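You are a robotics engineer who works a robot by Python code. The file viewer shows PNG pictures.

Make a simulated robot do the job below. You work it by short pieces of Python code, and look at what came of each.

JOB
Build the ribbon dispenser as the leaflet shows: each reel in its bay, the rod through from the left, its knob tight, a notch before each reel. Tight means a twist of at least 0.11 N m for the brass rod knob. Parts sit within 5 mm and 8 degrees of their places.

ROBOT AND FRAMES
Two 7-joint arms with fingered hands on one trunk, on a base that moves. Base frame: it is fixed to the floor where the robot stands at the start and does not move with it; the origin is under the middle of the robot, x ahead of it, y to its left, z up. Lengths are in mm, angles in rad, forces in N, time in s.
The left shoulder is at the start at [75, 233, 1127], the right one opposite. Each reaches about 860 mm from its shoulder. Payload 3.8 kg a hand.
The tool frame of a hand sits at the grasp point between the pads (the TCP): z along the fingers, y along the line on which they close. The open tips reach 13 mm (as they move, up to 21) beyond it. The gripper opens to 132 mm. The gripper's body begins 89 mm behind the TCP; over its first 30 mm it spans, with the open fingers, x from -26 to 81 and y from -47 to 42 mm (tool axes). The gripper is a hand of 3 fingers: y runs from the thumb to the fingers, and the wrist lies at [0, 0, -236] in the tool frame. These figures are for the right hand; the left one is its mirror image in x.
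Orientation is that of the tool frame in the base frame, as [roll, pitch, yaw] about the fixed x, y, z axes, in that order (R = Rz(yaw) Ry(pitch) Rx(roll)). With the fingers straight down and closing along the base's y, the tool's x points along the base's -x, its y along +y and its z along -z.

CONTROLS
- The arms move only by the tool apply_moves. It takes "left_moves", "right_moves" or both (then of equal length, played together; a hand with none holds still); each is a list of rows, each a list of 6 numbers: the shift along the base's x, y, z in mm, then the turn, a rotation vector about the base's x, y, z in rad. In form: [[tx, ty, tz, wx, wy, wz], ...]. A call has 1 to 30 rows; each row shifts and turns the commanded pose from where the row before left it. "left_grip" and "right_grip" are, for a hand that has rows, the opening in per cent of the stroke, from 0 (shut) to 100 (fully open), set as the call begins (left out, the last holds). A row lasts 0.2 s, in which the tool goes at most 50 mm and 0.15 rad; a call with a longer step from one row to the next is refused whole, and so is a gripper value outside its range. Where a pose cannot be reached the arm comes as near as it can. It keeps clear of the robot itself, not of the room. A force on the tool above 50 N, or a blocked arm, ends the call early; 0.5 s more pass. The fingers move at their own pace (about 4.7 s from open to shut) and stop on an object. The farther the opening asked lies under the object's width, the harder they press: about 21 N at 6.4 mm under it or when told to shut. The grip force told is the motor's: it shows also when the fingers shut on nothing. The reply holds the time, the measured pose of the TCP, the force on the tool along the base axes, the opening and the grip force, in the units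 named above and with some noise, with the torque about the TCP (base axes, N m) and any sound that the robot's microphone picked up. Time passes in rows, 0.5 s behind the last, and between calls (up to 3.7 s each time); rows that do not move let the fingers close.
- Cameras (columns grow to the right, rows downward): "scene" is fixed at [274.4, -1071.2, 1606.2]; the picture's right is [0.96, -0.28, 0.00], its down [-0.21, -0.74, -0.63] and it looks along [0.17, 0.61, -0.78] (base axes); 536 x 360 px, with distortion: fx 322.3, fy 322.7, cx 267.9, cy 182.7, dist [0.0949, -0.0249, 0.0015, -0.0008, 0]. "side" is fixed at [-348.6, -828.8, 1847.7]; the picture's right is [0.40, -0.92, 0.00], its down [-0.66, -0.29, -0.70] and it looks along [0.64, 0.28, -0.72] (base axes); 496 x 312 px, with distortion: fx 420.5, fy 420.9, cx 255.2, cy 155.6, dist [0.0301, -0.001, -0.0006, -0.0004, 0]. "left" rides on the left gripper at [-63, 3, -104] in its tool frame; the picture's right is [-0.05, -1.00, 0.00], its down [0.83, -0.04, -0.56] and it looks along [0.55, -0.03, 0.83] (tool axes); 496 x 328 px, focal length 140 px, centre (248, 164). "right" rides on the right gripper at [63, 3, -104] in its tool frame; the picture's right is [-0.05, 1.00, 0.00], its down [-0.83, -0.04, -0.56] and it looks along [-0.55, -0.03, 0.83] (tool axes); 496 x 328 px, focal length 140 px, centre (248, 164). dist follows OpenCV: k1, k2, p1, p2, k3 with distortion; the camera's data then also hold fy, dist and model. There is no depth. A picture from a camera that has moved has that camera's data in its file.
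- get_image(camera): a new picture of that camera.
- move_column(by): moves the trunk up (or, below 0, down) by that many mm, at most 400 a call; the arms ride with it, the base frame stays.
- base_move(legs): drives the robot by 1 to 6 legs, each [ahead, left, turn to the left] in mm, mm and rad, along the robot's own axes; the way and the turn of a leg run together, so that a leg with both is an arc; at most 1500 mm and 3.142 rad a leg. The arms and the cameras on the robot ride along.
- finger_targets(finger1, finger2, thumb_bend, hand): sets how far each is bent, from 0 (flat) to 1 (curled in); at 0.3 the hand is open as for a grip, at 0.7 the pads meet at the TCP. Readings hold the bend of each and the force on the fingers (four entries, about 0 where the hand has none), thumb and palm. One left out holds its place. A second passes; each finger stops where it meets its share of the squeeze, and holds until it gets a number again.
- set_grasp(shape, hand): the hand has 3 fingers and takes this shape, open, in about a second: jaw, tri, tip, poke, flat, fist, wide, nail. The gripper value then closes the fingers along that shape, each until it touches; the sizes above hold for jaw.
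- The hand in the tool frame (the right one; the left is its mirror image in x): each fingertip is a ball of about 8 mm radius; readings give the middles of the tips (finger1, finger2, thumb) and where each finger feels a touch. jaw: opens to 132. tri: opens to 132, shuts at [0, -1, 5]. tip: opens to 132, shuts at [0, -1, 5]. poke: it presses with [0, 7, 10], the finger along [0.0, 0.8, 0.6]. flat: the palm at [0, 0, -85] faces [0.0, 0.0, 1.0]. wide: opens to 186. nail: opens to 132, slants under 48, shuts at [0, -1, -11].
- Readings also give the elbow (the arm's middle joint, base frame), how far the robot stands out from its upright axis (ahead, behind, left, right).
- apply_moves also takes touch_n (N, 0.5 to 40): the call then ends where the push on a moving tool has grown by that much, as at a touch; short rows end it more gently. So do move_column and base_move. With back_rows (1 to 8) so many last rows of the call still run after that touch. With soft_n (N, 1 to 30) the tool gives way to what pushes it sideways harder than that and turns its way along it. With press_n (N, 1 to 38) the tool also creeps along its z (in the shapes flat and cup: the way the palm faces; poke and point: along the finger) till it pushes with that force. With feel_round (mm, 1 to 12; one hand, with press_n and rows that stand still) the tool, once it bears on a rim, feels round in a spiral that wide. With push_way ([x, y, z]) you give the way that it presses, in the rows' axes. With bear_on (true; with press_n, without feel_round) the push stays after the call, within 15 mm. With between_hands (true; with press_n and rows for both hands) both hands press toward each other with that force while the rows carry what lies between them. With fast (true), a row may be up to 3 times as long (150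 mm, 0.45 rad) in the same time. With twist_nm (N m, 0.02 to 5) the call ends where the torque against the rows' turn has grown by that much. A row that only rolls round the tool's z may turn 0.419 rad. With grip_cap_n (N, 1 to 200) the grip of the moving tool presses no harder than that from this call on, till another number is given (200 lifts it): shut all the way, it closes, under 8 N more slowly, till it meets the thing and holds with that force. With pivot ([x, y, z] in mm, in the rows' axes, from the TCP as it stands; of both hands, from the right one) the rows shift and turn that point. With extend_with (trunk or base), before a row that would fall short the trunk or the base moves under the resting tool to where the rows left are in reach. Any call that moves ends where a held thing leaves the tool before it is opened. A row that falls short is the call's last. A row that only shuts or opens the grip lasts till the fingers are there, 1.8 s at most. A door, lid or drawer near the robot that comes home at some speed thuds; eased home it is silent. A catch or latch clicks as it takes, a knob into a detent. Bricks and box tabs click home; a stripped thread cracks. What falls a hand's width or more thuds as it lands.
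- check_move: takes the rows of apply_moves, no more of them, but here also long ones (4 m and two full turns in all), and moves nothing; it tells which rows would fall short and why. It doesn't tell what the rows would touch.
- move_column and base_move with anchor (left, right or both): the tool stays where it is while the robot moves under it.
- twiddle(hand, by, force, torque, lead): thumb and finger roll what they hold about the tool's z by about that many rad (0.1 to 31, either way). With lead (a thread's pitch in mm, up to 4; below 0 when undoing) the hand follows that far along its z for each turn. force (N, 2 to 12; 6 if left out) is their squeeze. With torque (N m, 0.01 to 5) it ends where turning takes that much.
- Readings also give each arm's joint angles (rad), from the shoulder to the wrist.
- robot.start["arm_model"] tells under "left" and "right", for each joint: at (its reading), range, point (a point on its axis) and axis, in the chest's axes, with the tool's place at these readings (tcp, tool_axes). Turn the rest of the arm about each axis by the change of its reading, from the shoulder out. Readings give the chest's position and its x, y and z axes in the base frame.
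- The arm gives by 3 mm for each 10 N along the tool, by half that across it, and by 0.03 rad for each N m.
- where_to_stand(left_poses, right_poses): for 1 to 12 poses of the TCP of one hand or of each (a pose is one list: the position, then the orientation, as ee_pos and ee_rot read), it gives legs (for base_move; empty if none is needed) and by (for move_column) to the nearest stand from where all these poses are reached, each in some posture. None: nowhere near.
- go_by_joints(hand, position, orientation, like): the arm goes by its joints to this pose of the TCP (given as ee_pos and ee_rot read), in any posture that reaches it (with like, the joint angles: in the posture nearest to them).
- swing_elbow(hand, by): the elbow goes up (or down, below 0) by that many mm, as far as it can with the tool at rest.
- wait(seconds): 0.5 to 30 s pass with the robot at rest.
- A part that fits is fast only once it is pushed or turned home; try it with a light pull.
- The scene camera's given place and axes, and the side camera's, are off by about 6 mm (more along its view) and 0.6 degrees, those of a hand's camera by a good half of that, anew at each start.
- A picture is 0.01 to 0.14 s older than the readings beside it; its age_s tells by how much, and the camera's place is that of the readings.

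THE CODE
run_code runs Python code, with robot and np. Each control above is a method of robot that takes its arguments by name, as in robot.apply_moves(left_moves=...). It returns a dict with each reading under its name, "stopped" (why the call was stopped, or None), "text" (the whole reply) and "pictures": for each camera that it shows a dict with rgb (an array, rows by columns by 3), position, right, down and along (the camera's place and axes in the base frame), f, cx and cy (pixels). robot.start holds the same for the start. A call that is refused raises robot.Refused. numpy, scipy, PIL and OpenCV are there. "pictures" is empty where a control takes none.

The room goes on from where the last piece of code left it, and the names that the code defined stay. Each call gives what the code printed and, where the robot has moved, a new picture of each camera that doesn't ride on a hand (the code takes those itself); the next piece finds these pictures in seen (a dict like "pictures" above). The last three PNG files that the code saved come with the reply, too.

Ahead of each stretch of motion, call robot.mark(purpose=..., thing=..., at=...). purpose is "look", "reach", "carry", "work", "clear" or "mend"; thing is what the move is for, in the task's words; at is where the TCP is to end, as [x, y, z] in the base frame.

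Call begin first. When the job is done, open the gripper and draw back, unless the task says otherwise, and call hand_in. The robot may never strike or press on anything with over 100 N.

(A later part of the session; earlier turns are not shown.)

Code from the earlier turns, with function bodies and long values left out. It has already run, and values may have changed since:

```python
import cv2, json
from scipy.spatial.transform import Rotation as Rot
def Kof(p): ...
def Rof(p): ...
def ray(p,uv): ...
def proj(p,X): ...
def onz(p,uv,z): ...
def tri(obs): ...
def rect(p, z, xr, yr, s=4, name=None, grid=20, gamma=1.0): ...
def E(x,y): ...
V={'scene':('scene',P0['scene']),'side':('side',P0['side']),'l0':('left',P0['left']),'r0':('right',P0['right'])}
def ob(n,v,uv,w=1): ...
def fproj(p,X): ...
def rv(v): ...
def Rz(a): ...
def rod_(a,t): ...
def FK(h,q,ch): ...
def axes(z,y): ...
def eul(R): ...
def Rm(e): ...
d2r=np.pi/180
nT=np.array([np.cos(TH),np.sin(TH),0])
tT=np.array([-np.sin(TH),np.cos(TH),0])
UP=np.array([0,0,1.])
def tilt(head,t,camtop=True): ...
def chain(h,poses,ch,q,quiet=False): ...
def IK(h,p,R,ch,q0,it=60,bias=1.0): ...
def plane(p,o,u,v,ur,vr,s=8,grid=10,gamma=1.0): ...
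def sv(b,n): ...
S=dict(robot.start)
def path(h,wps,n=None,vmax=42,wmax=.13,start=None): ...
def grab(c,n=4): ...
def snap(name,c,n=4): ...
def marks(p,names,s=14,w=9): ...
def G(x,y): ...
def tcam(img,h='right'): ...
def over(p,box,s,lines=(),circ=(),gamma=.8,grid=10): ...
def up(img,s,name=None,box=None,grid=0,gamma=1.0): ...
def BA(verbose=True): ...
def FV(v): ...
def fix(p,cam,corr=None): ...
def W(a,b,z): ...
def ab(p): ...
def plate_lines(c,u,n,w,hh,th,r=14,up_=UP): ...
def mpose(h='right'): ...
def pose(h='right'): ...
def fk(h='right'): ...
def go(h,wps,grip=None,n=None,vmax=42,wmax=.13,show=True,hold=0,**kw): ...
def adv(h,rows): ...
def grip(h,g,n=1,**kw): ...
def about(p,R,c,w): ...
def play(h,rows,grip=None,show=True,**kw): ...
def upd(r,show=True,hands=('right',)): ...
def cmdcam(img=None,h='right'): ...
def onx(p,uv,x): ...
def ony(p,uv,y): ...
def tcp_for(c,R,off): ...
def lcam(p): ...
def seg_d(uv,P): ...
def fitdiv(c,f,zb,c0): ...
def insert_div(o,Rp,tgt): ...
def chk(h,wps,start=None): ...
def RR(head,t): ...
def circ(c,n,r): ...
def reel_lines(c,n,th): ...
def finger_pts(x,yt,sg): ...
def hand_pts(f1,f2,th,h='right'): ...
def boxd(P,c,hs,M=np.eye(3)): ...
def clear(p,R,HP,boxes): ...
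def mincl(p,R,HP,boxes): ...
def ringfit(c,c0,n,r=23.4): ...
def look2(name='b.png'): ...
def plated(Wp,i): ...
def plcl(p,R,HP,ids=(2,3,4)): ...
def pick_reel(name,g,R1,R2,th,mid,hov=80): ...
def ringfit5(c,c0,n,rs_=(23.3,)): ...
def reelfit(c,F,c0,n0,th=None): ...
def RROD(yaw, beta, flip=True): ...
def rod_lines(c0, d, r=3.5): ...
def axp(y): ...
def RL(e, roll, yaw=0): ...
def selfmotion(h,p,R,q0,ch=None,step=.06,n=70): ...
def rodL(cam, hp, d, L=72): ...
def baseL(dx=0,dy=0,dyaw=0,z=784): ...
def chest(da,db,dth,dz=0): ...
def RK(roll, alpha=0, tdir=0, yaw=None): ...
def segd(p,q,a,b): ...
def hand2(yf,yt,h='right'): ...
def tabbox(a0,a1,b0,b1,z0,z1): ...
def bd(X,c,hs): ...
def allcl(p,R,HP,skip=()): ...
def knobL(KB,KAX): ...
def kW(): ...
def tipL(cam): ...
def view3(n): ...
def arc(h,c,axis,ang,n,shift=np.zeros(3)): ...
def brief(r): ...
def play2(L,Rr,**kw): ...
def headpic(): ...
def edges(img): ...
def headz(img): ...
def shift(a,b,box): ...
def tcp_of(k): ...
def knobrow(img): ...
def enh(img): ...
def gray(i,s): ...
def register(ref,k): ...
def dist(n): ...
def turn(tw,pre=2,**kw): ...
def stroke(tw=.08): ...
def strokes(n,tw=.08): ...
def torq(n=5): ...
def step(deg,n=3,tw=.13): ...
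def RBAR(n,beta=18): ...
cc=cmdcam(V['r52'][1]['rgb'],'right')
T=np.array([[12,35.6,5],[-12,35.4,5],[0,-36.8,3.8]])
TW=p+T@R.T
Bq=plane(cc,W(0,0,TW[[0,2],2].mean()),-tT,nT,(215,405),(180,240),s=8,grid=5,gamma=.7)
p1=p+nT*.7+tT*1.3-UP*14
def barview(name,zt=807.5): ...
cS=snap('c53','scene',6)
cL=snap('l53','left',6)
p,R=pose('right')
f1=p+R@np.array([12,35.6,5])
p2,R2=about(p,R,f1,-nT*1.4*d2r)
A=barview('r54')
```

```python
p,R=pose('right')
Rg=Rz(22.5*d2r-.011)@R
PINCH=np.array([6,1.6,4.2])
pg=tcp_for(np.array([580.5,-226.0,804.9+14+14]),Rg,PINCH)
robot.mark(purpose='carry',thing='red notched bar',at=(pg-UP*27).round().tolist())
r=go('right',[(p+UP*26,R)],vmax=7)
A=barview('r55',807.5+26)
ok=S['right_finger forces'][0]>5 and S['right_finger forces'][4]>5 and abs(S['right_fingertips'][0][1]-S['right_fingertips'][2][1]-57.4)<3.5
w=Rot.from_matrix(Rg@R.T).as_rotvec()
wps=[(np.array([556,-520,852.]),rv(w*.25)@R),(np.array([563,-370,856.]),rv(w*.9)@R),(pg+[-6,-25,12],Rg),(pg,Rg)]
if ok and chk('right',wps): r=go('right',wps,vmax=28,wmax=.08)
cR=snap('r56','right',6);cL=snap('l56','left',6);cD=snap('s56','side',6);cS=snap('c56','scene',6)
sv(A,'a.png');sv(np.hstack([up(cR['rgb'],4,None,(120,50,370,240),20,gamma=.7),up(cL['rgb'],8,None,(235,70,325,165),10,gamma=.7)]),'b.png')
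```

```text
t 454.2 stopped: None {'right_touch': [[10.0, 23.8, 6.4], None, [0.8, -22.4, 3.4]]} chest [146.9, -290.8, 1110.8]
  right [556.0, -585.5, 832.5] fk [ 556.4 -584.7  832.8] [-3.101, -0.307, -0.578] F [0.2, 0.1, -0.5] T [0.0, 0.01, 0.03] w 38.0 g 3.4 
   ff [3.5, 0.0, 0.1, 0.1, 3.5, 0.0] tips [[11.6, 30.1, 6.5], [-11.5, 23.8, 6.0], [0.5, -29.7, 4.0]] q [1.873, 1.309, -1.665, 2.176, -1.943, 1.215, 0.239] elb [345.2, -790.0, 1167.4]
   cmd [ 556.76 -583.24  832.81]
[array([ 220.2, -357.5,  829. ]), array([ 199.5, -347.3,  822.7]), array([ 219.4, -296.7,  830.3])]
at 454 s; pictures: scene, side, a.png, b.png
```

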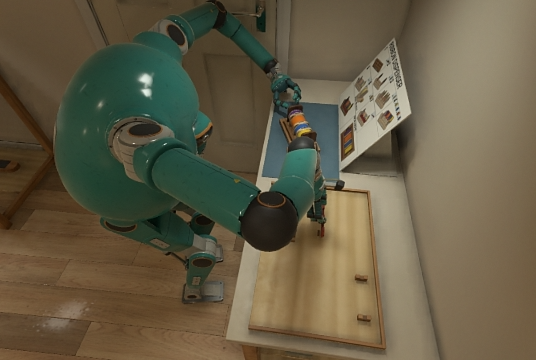

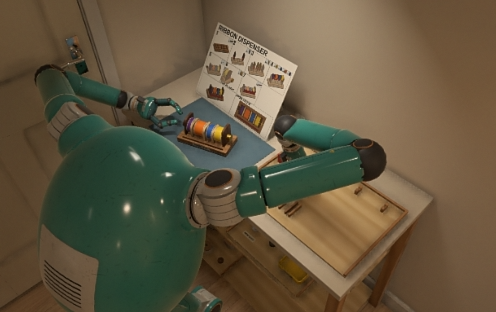

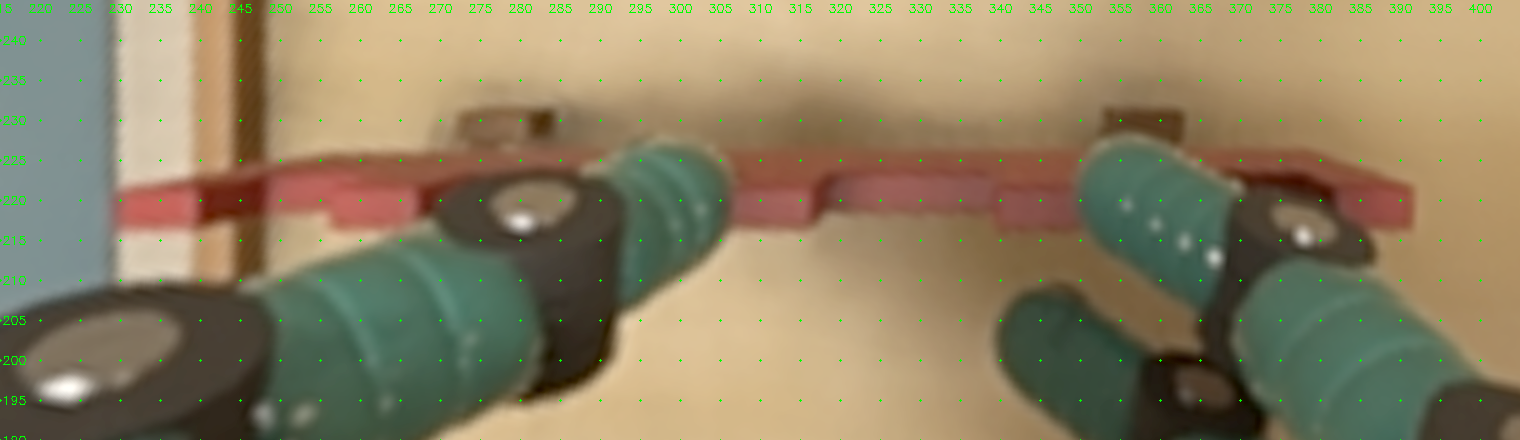

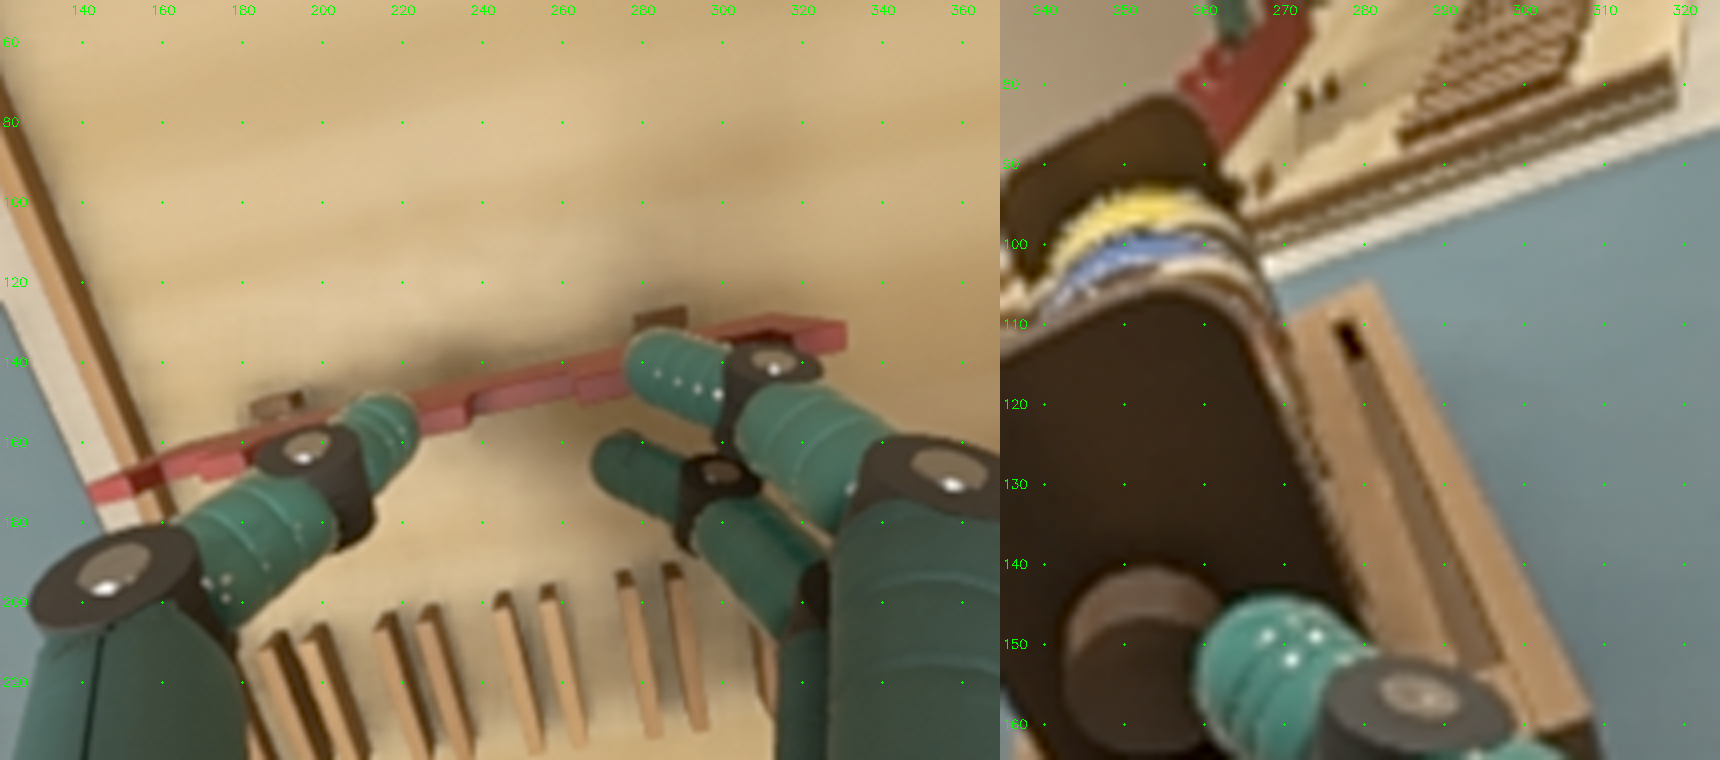

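```python
r=upd(robot.wait(seconds=.5))
b=grab('right',4)['rgb'];s_=shift(V['r56'][1]['rgb'],b,(140,160,182,178));print(s_)
if min(S['right_finger forces'][0],S['right_finger forces'][4])>2.8 and np.abs(s_).max()<.3 and chk('right',wps):
    r=go('right',wps,vmax=25,wmax=.07)
cR=snap('r57','right',6);cL=snap('l57','left',6);cD=snap('s57','side',6);cS=snap('c57','scene',6)
sv(np.hstack([up(cR['rgb'],4,None,(120,50,370,240),20,gamma=.7),up(cL['rgb'],8,None,(235,70,325,165),10,gamma=.7)]),'b.png')
```

```text
t 454.7 stopped: None {'left_mean force': [0.29, 0.1, -0.22], 'right_mean force': [0.02, -0.09, -0.36], 'right_touch': [[8.9, 24.7, 6.6], None, [1.3, -22.1, 3.8]]} chest [146.9, -290.8, 1110.8]
  right [556.2, -585.6, 832.6] fk [ 556.4 -584.7  832.8] [-3.101, -0.307, -0.578] F [-0.2, 0.1, 0.1] T [0.02, 0.0, 0.01] w 38.0 g 3.5 
   ff [3.5, 0.0, 0.0, 0.0, 3.5, 0.0] tips [[11.6, 30.1, 6.5], [-11.5, 23.8, 6.0], [0.5, -29.7, 4.0]] q [1.873, 1.309, -1.665, 2.176, -1.943, 1.215, 0.239] elb [345.2, -790.0, 1167.4]
[-0.    0.01]
every row is in reach
t 458.6 stopped: None {'right_touch': [[10.0, 23.8, 5.4], None, [1.0, -21.8, 3.6]]} chest [147.2, -290.9, 1110.0]
  right [573.0, -223.8, 833.1] fk [ 572.4 -223.9  835. ] [-3.102, -0.311, -0.201] F [-1.6, 0.6, -0.1] T [0.03, 0.01, -0.01] w 38.0 g 3.5 
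   ff [3.6, 0.0, 0.0, 0.0, 3.4, 0.0] tips [[11.6, 30.1, 6.5], [-11.5, 23.8, 6.0], [0.5, -29.7, 4.0]] q [2.037, 0.309, -1.546, 1.641, -1.85, 1.36, 0.302] elb [477.9, -510.8, 1132.1]
   cmd [ 573.93 -223.15  835.1 ]
at 459 s; pictures: scene, side, b.png
```

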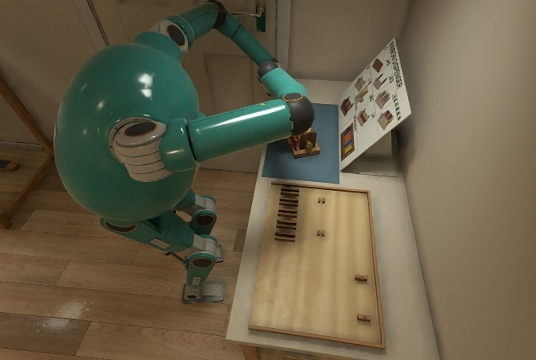

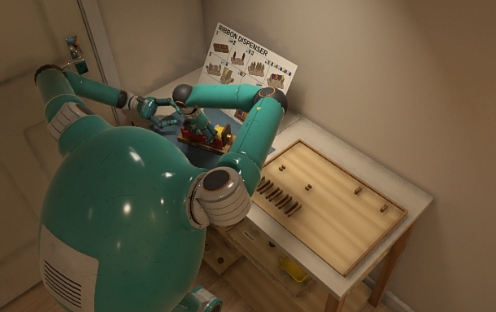

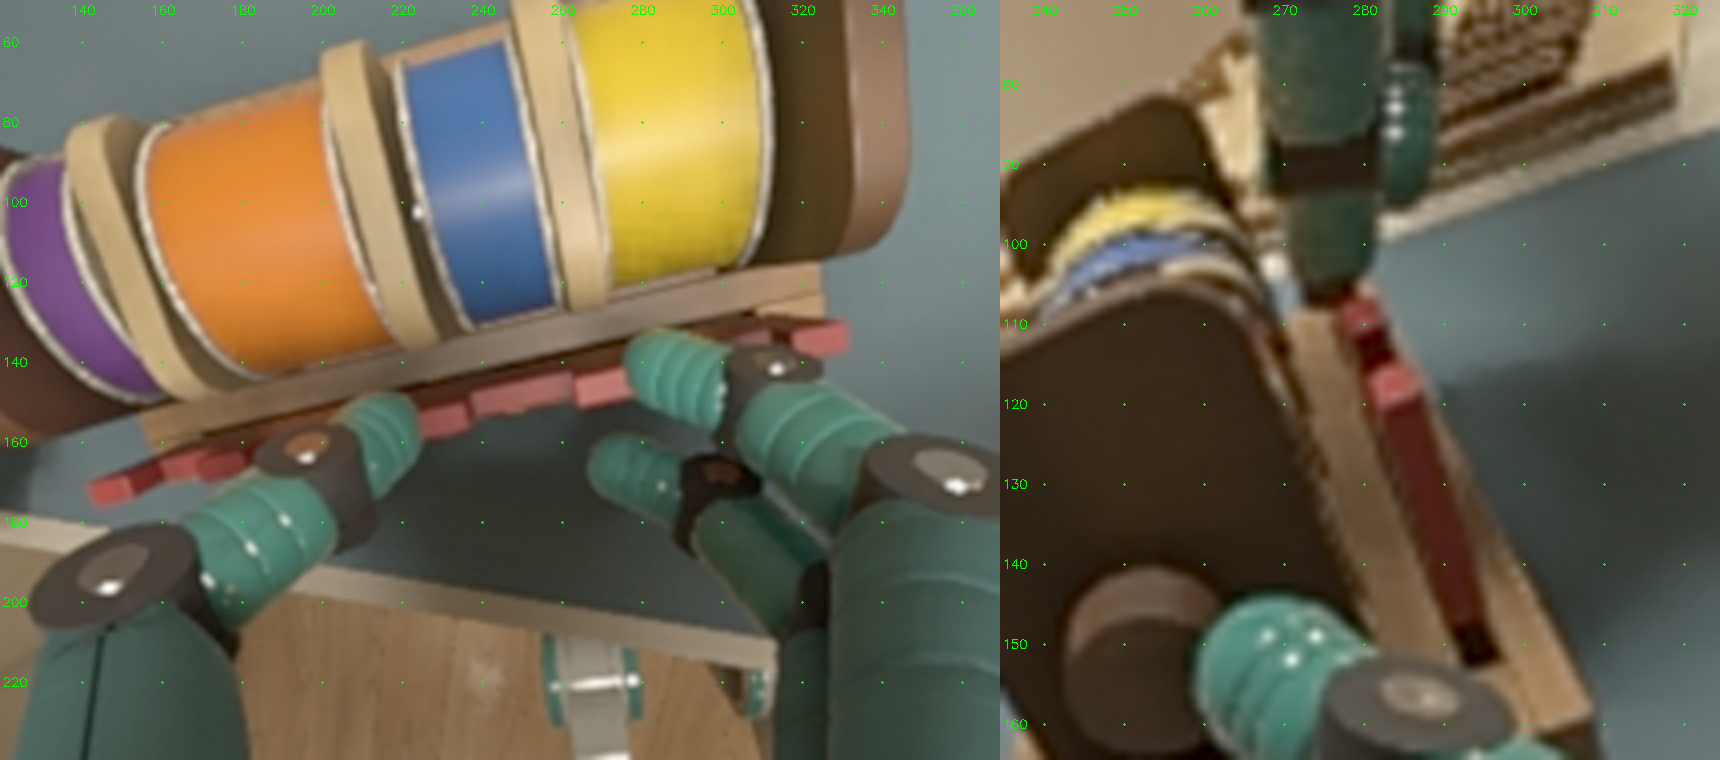

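```python
X_,Y_=np.array([1.,0,0]),np.array([0,1.,0])
cL0=FV('l56')
def gview(n,zt):
    cL=dict(cL0);cL['rgb']=V['l%d'%n][1]['rgb'];cc=cmdcam(V['r%d'%n][1]['rgb'],'right')
    A=np.hstack([plane(cL0,[0,-125,0],X_,UP,(560,600),(770,860),s=10,grid=5,gamma=.55),plane(cL,[0,-125,0],X_,UP,(560,600),(770,860),s=10,grid=5,gamma=.55),plane(cL0,[0,0,784],X_,-Y_,(560,600),(95,320),s=4,grid=10,gamma=.7)])
    Bq=np.vstack([plane(cc,[0,0,z],-Y_,X_,(95,320),(562,605),s=7.5,grid=5,gamma=.6) for z in(784,zt-38.5,zt)])
    sv(A,'a.png');sv(Bq,'b.png');print(cL['position'],cc['position'])
gview(57,835.5)
sv(plane(FV('s57'),[578,0,0],-Y_,UP,(95,320),(760,860),s=6,grid=10,gamma=.6),'c.png')
```

```text
[587.45  18.14 895.26] [ 599.93 -234.56  948.22]
at 459 s; pictures: a.png, b.png, c.png
```

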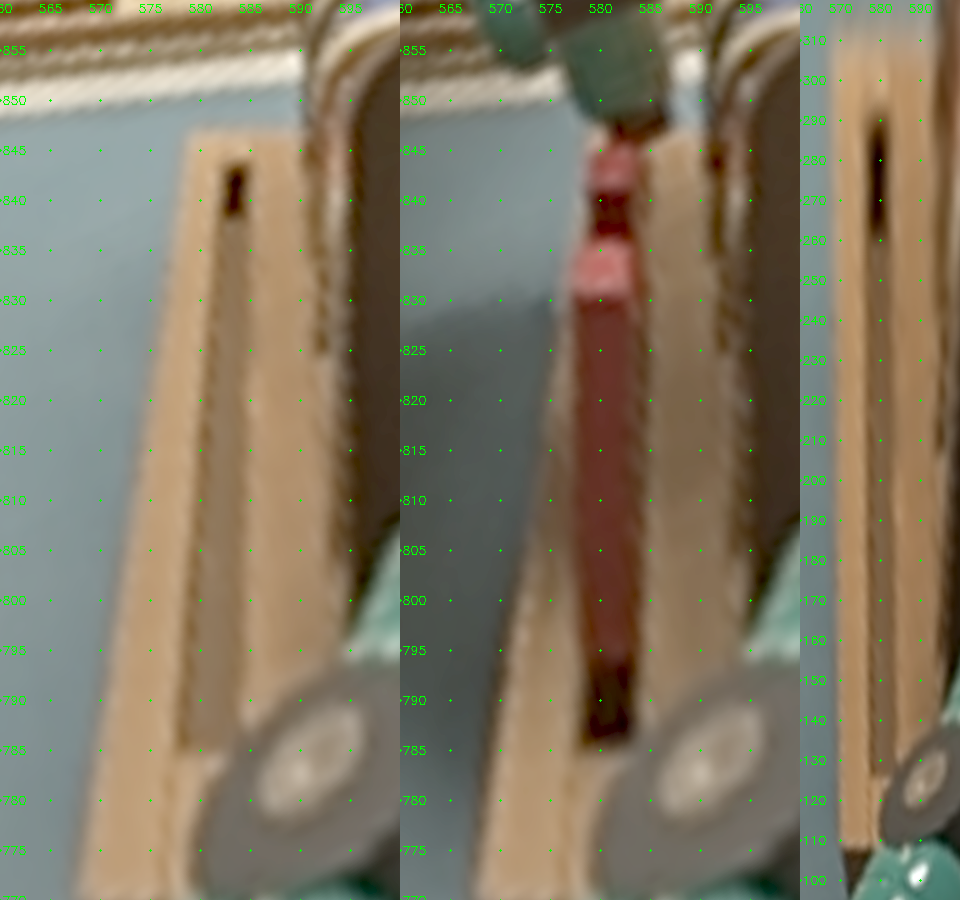

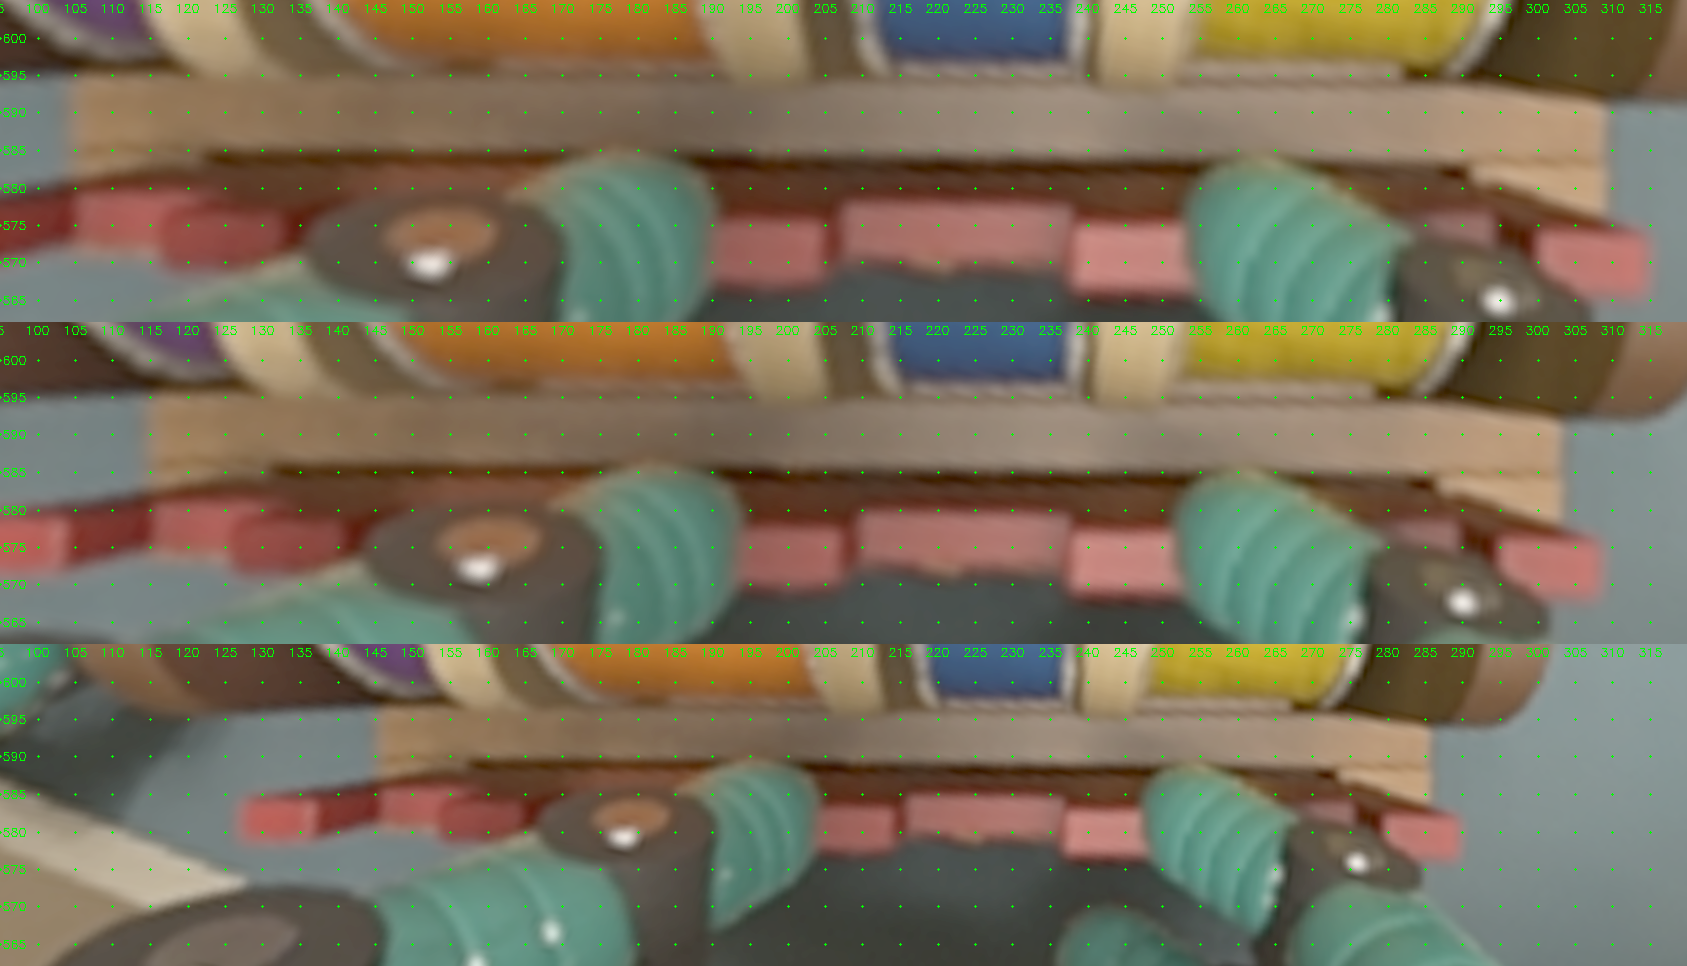

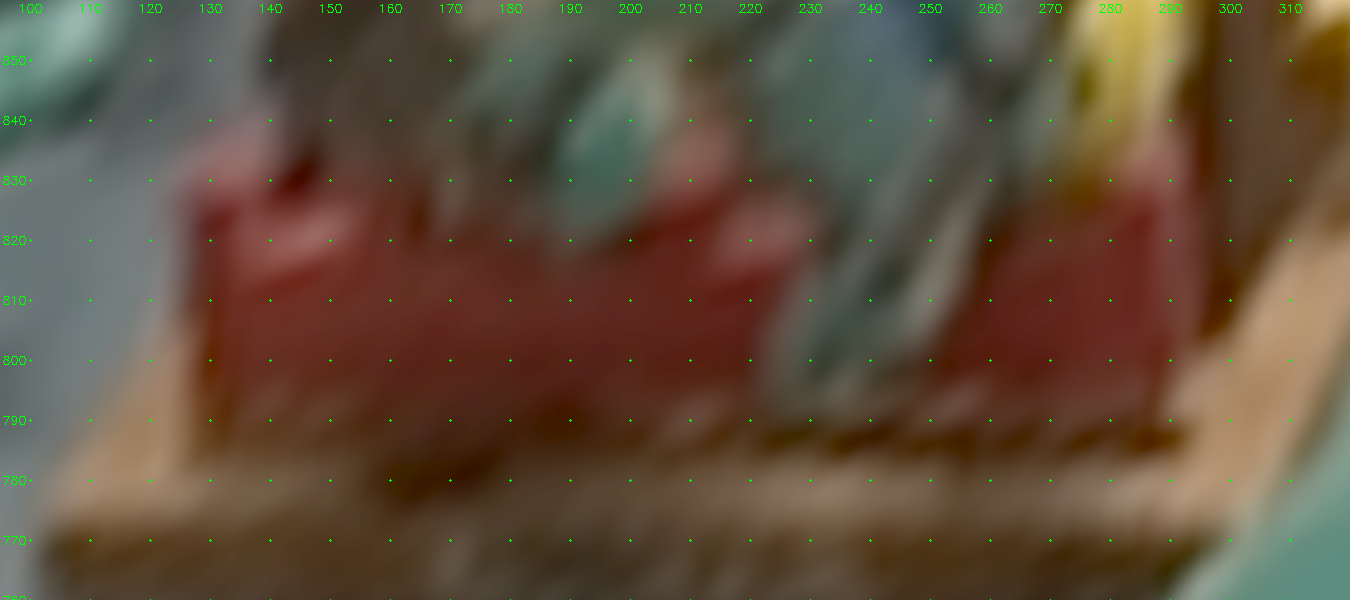

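```python
p,R=pose('right');c=p+R@PINCH
p2,R2=about(p,R,c,[2.3*d2r,0,-.003]);p2=p2+np.array([.1,-1.3,-8])
r=go('right',[(p2,R2)],vmax=2.5,wmax=.02,touch_n=2)
cR=snap('r58','right',6);cL=snap('l58','left',6);cD=snap('s58','side',8)
gview(58,827.5)
sv(plane(FV('s58'),[578,0,0],-Y_,UP,(95,320),(760,860),s=6,grid=10,gamma=.6),'c.png')
```

```text
t 459.8 stopped: None {'right_touch': [[10.0, 24.5, 5.3], None, [1.7, -22.4, 3.9]]} chest [147.2, -290.9, 1110.0]
  right [575.8, -226.3, 826.5] fk [ 573.1 -224.9  827.5] [-3.069, -0.304, -0.209] F [0.6, -0.3, 0.3] T [-0.01, -0.03, 0.02] w 38.0 g 3.5 
   ff [3.5, 0.0, 0.0, 0.1, 3.4, 0.0] tips [[11.6, 30.1, 6.5], [-11.5, 23.8, 6.0], [0.5, -29.7, 4.0]] q [2.014, 0.328, -1.55, 1.66, -1.876, 1.326, 0.311] elb [479.5, -515.9, 1126.3]
   cmd [ 574.03 -224.52  827.22]
[587.45  18.14 895.26] [ 600.11 -239.51  939.9 ]
at 460 s; pictures: scene, side, a.png, b.png, c.png
```

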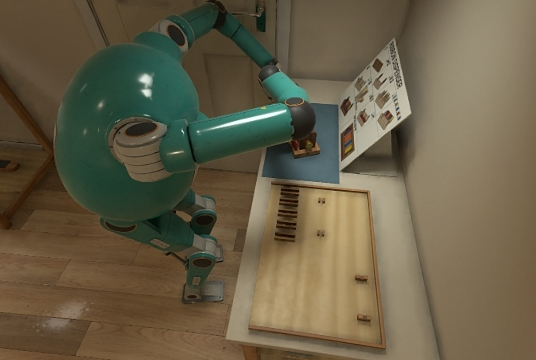

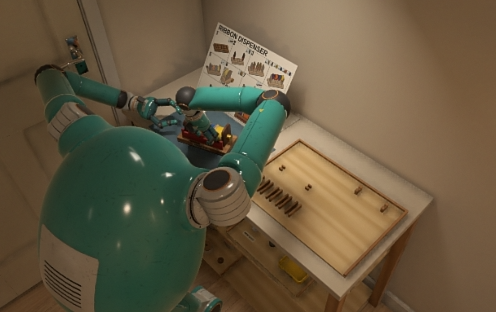

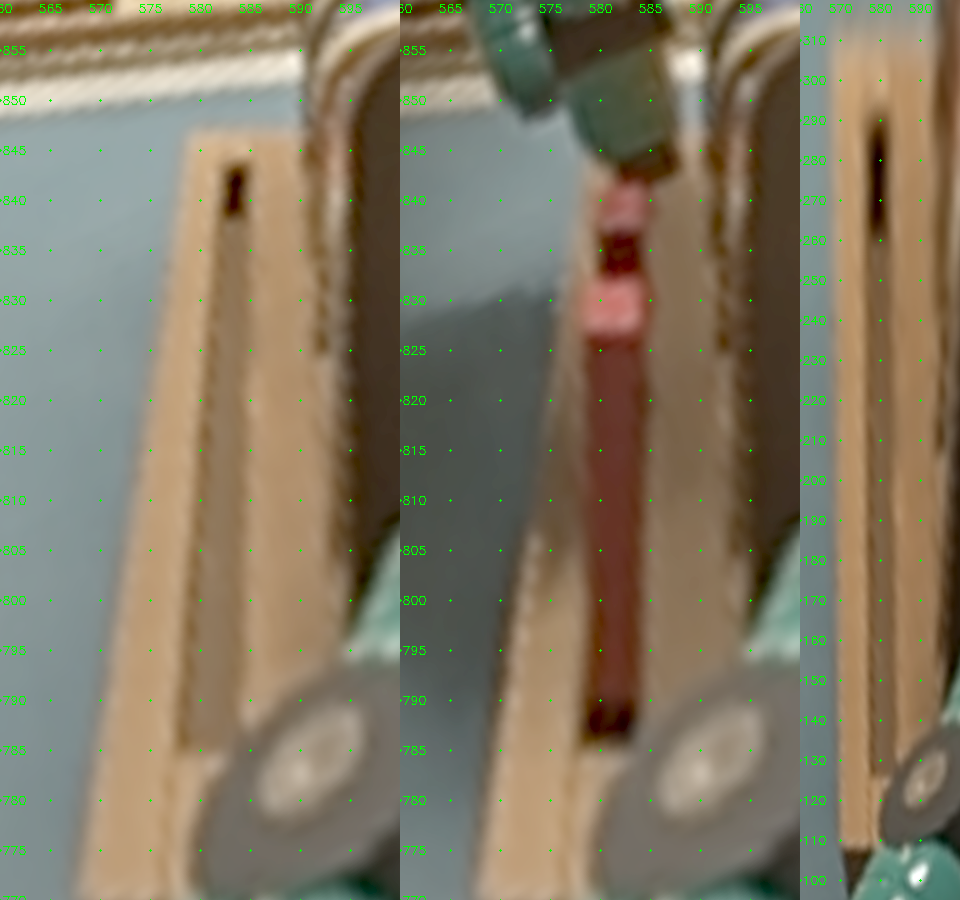

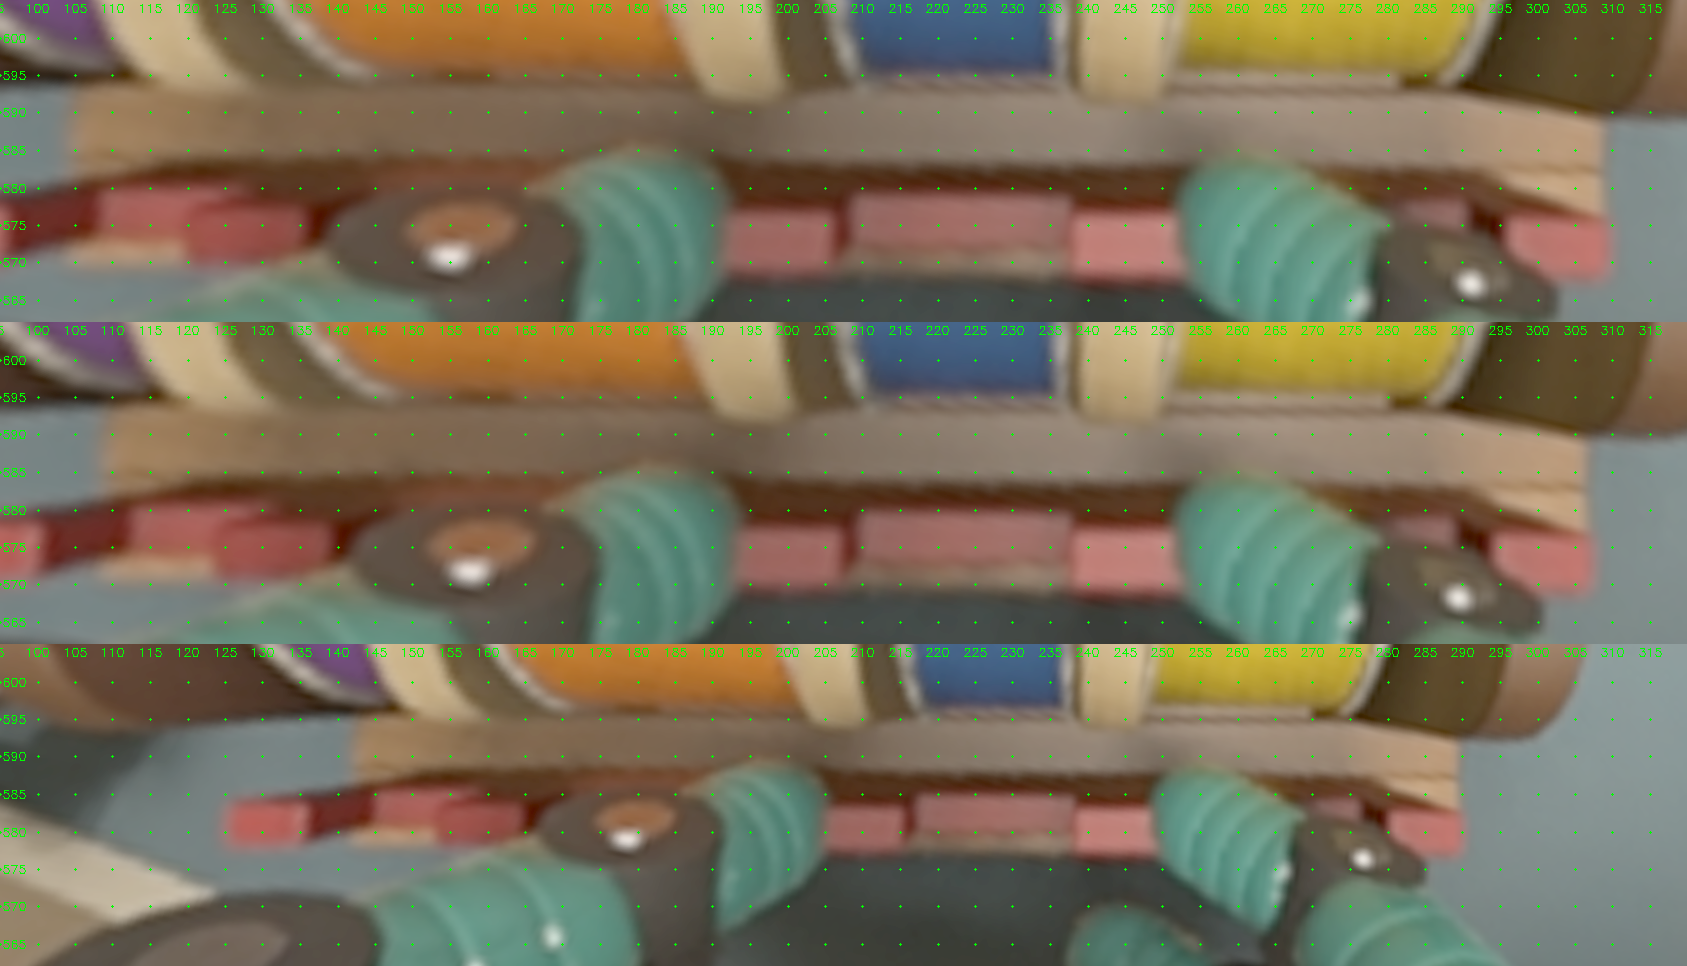

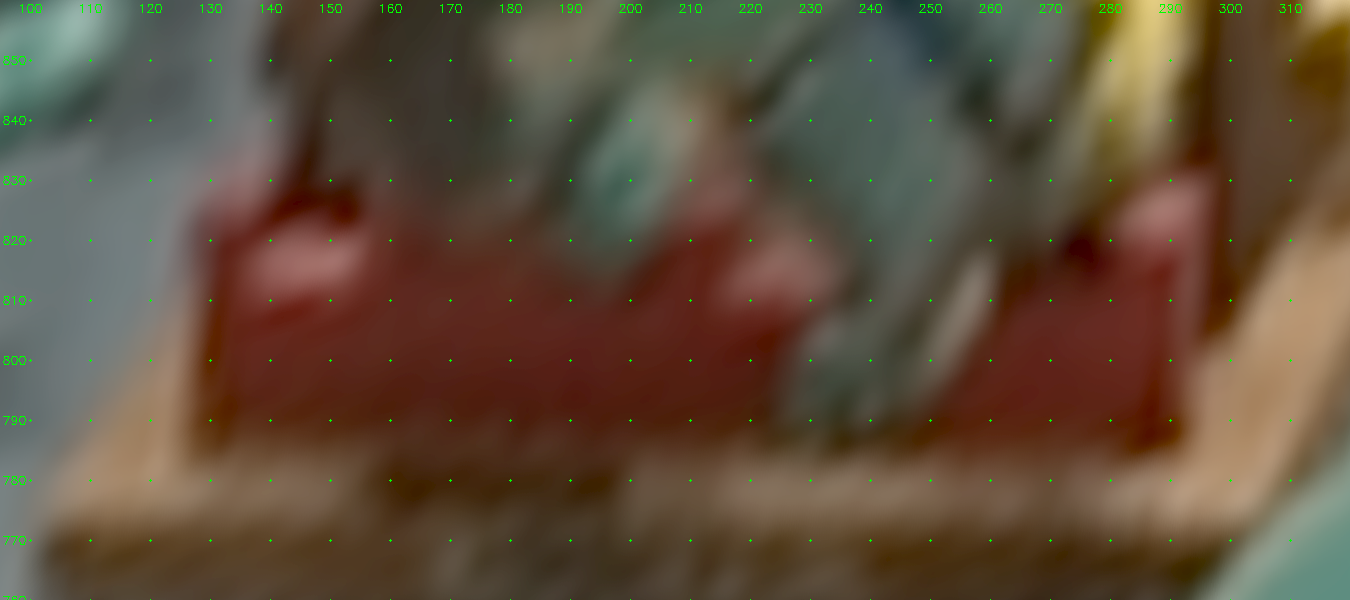

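```python
p,R=pose('right');p1=p+np.array([-.7,.7,-2.])
r=go('right',[(p1,R),(p1-UP*17,R)],vmax=1.2,touch_n=2)
cR=snap('r59','right',6);cL=snap('l59','left',6);cD=snap('s59','side',8)
gview(59,pose('right')[0][2]+.3)
```

```text
t 461.4 stopped: stopped in row 5 (right hand): the force on the tool changed by as much as was asked; the commanded pose now lies on the row's line, as far along as the tool got {'right_touch': [[9.1, 26.6, 8.9], None, [2.2, -22.5, 4.7]]} chest [147.1, -290.8, 1110.0]
  right [574.0, -225.3, 824.2] fk [ 573.2 -225.4  825.8] [-3.07, -0.305, -0.207] F [0.3, 0.2, 0.5] T [-0.13, -0.02, 0.03] w 38.7 g 5.1 
   ff [6.0, 0.0, 0.0, 0.0, 4.5, 0.1] tips [[11.6, 30.1, 6.5], [-12.6, 23.0, 4.7], [0.5, -29.7, 4.0]] q [2.012, 0.325, -1.553, 1.658, -1.88, 1.328, 0.312] elb [480.2, -514.9, 1125.7]
   cmd [ 573.38 -223.87  825.25]
[587.45  18.14 895.26] [ 599.4  -238.69  937.97]
at 461 s; pictures: scene, side, a.png, b.png
```

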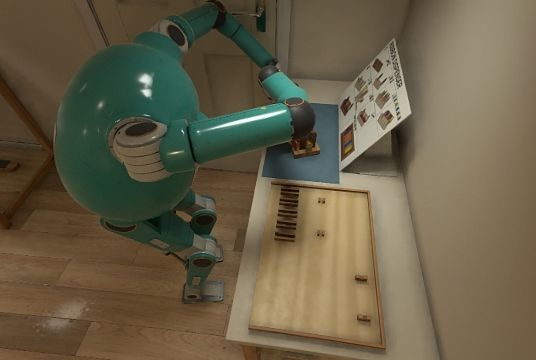

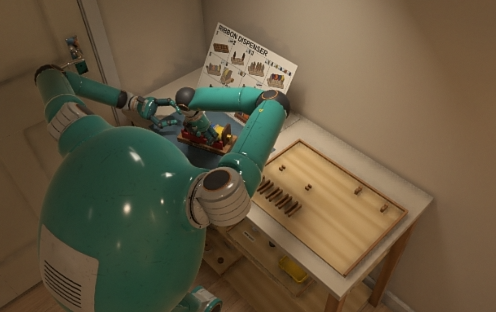

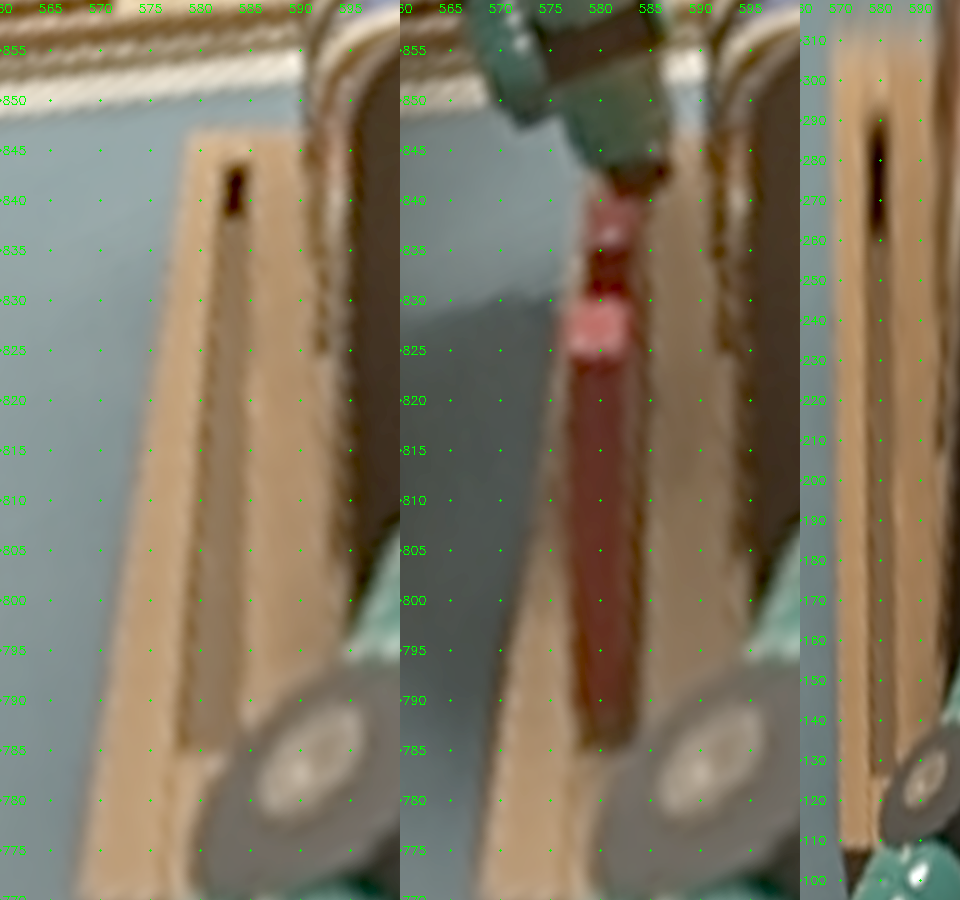

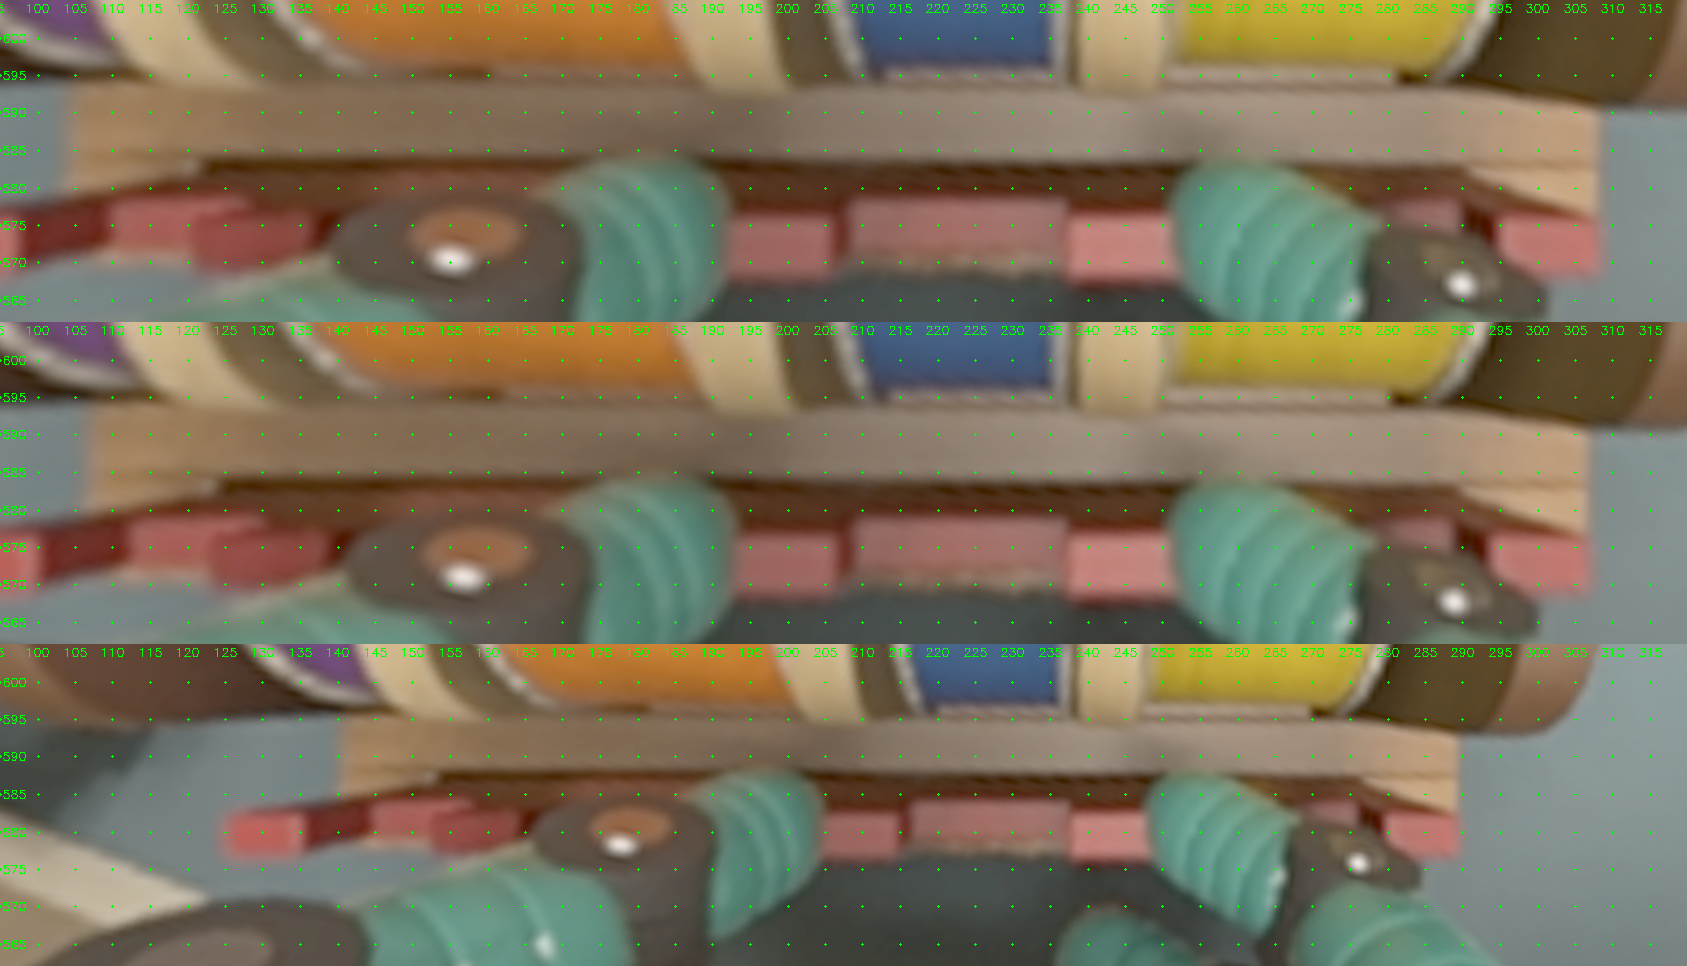

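```python
p,R=pose('right');c=p+R@PINCH
p1,R1=about(p,R,c,[-.6*d2r,0,-.008]);p1=p1+np.array([.1,.9,.6])
r=go('right',[(p1,R1)],n=2)
cR=snap('r60','right',6);cL=snap('l60','left',6)
gview(60,pose('right')[0][2]-.7)
```

```text
t 462.0 stopped: None {'right_touch': [[11.2, 25.2, 7.2], None, [1.8, -22.0, 4.0]]} chest [147.2, -290.9, 1110.0]
  right [573.9, -224.5, 824.5] fk [ 572.4 -224.   826.1] [-3.072, -0.304, -0.217] F [0.4, -0.8, 0.7] T [-0.02, 0.0, -0.01] w 38.8 g 4.4 
   ff [5.2, 0.0, 0.0, 0.0, 3.8, 0.0] tips [[11.6, 30.1, 6.5], [-12.6, 23.0, 4.7], [0.5, -29.7, 4.0]] q [2.014, 0.319, -1.552, 1.653, -1.876, 1.332, 0.319] elb [481.4, -511.8, 1124.8]
   cmd [ 573.5  -222.89  825.82]
[587.45  18.14 895.26] [ 599.52 -237.8   938.53]
at 462 s; pictures: scene, side, a.png, b.png
```

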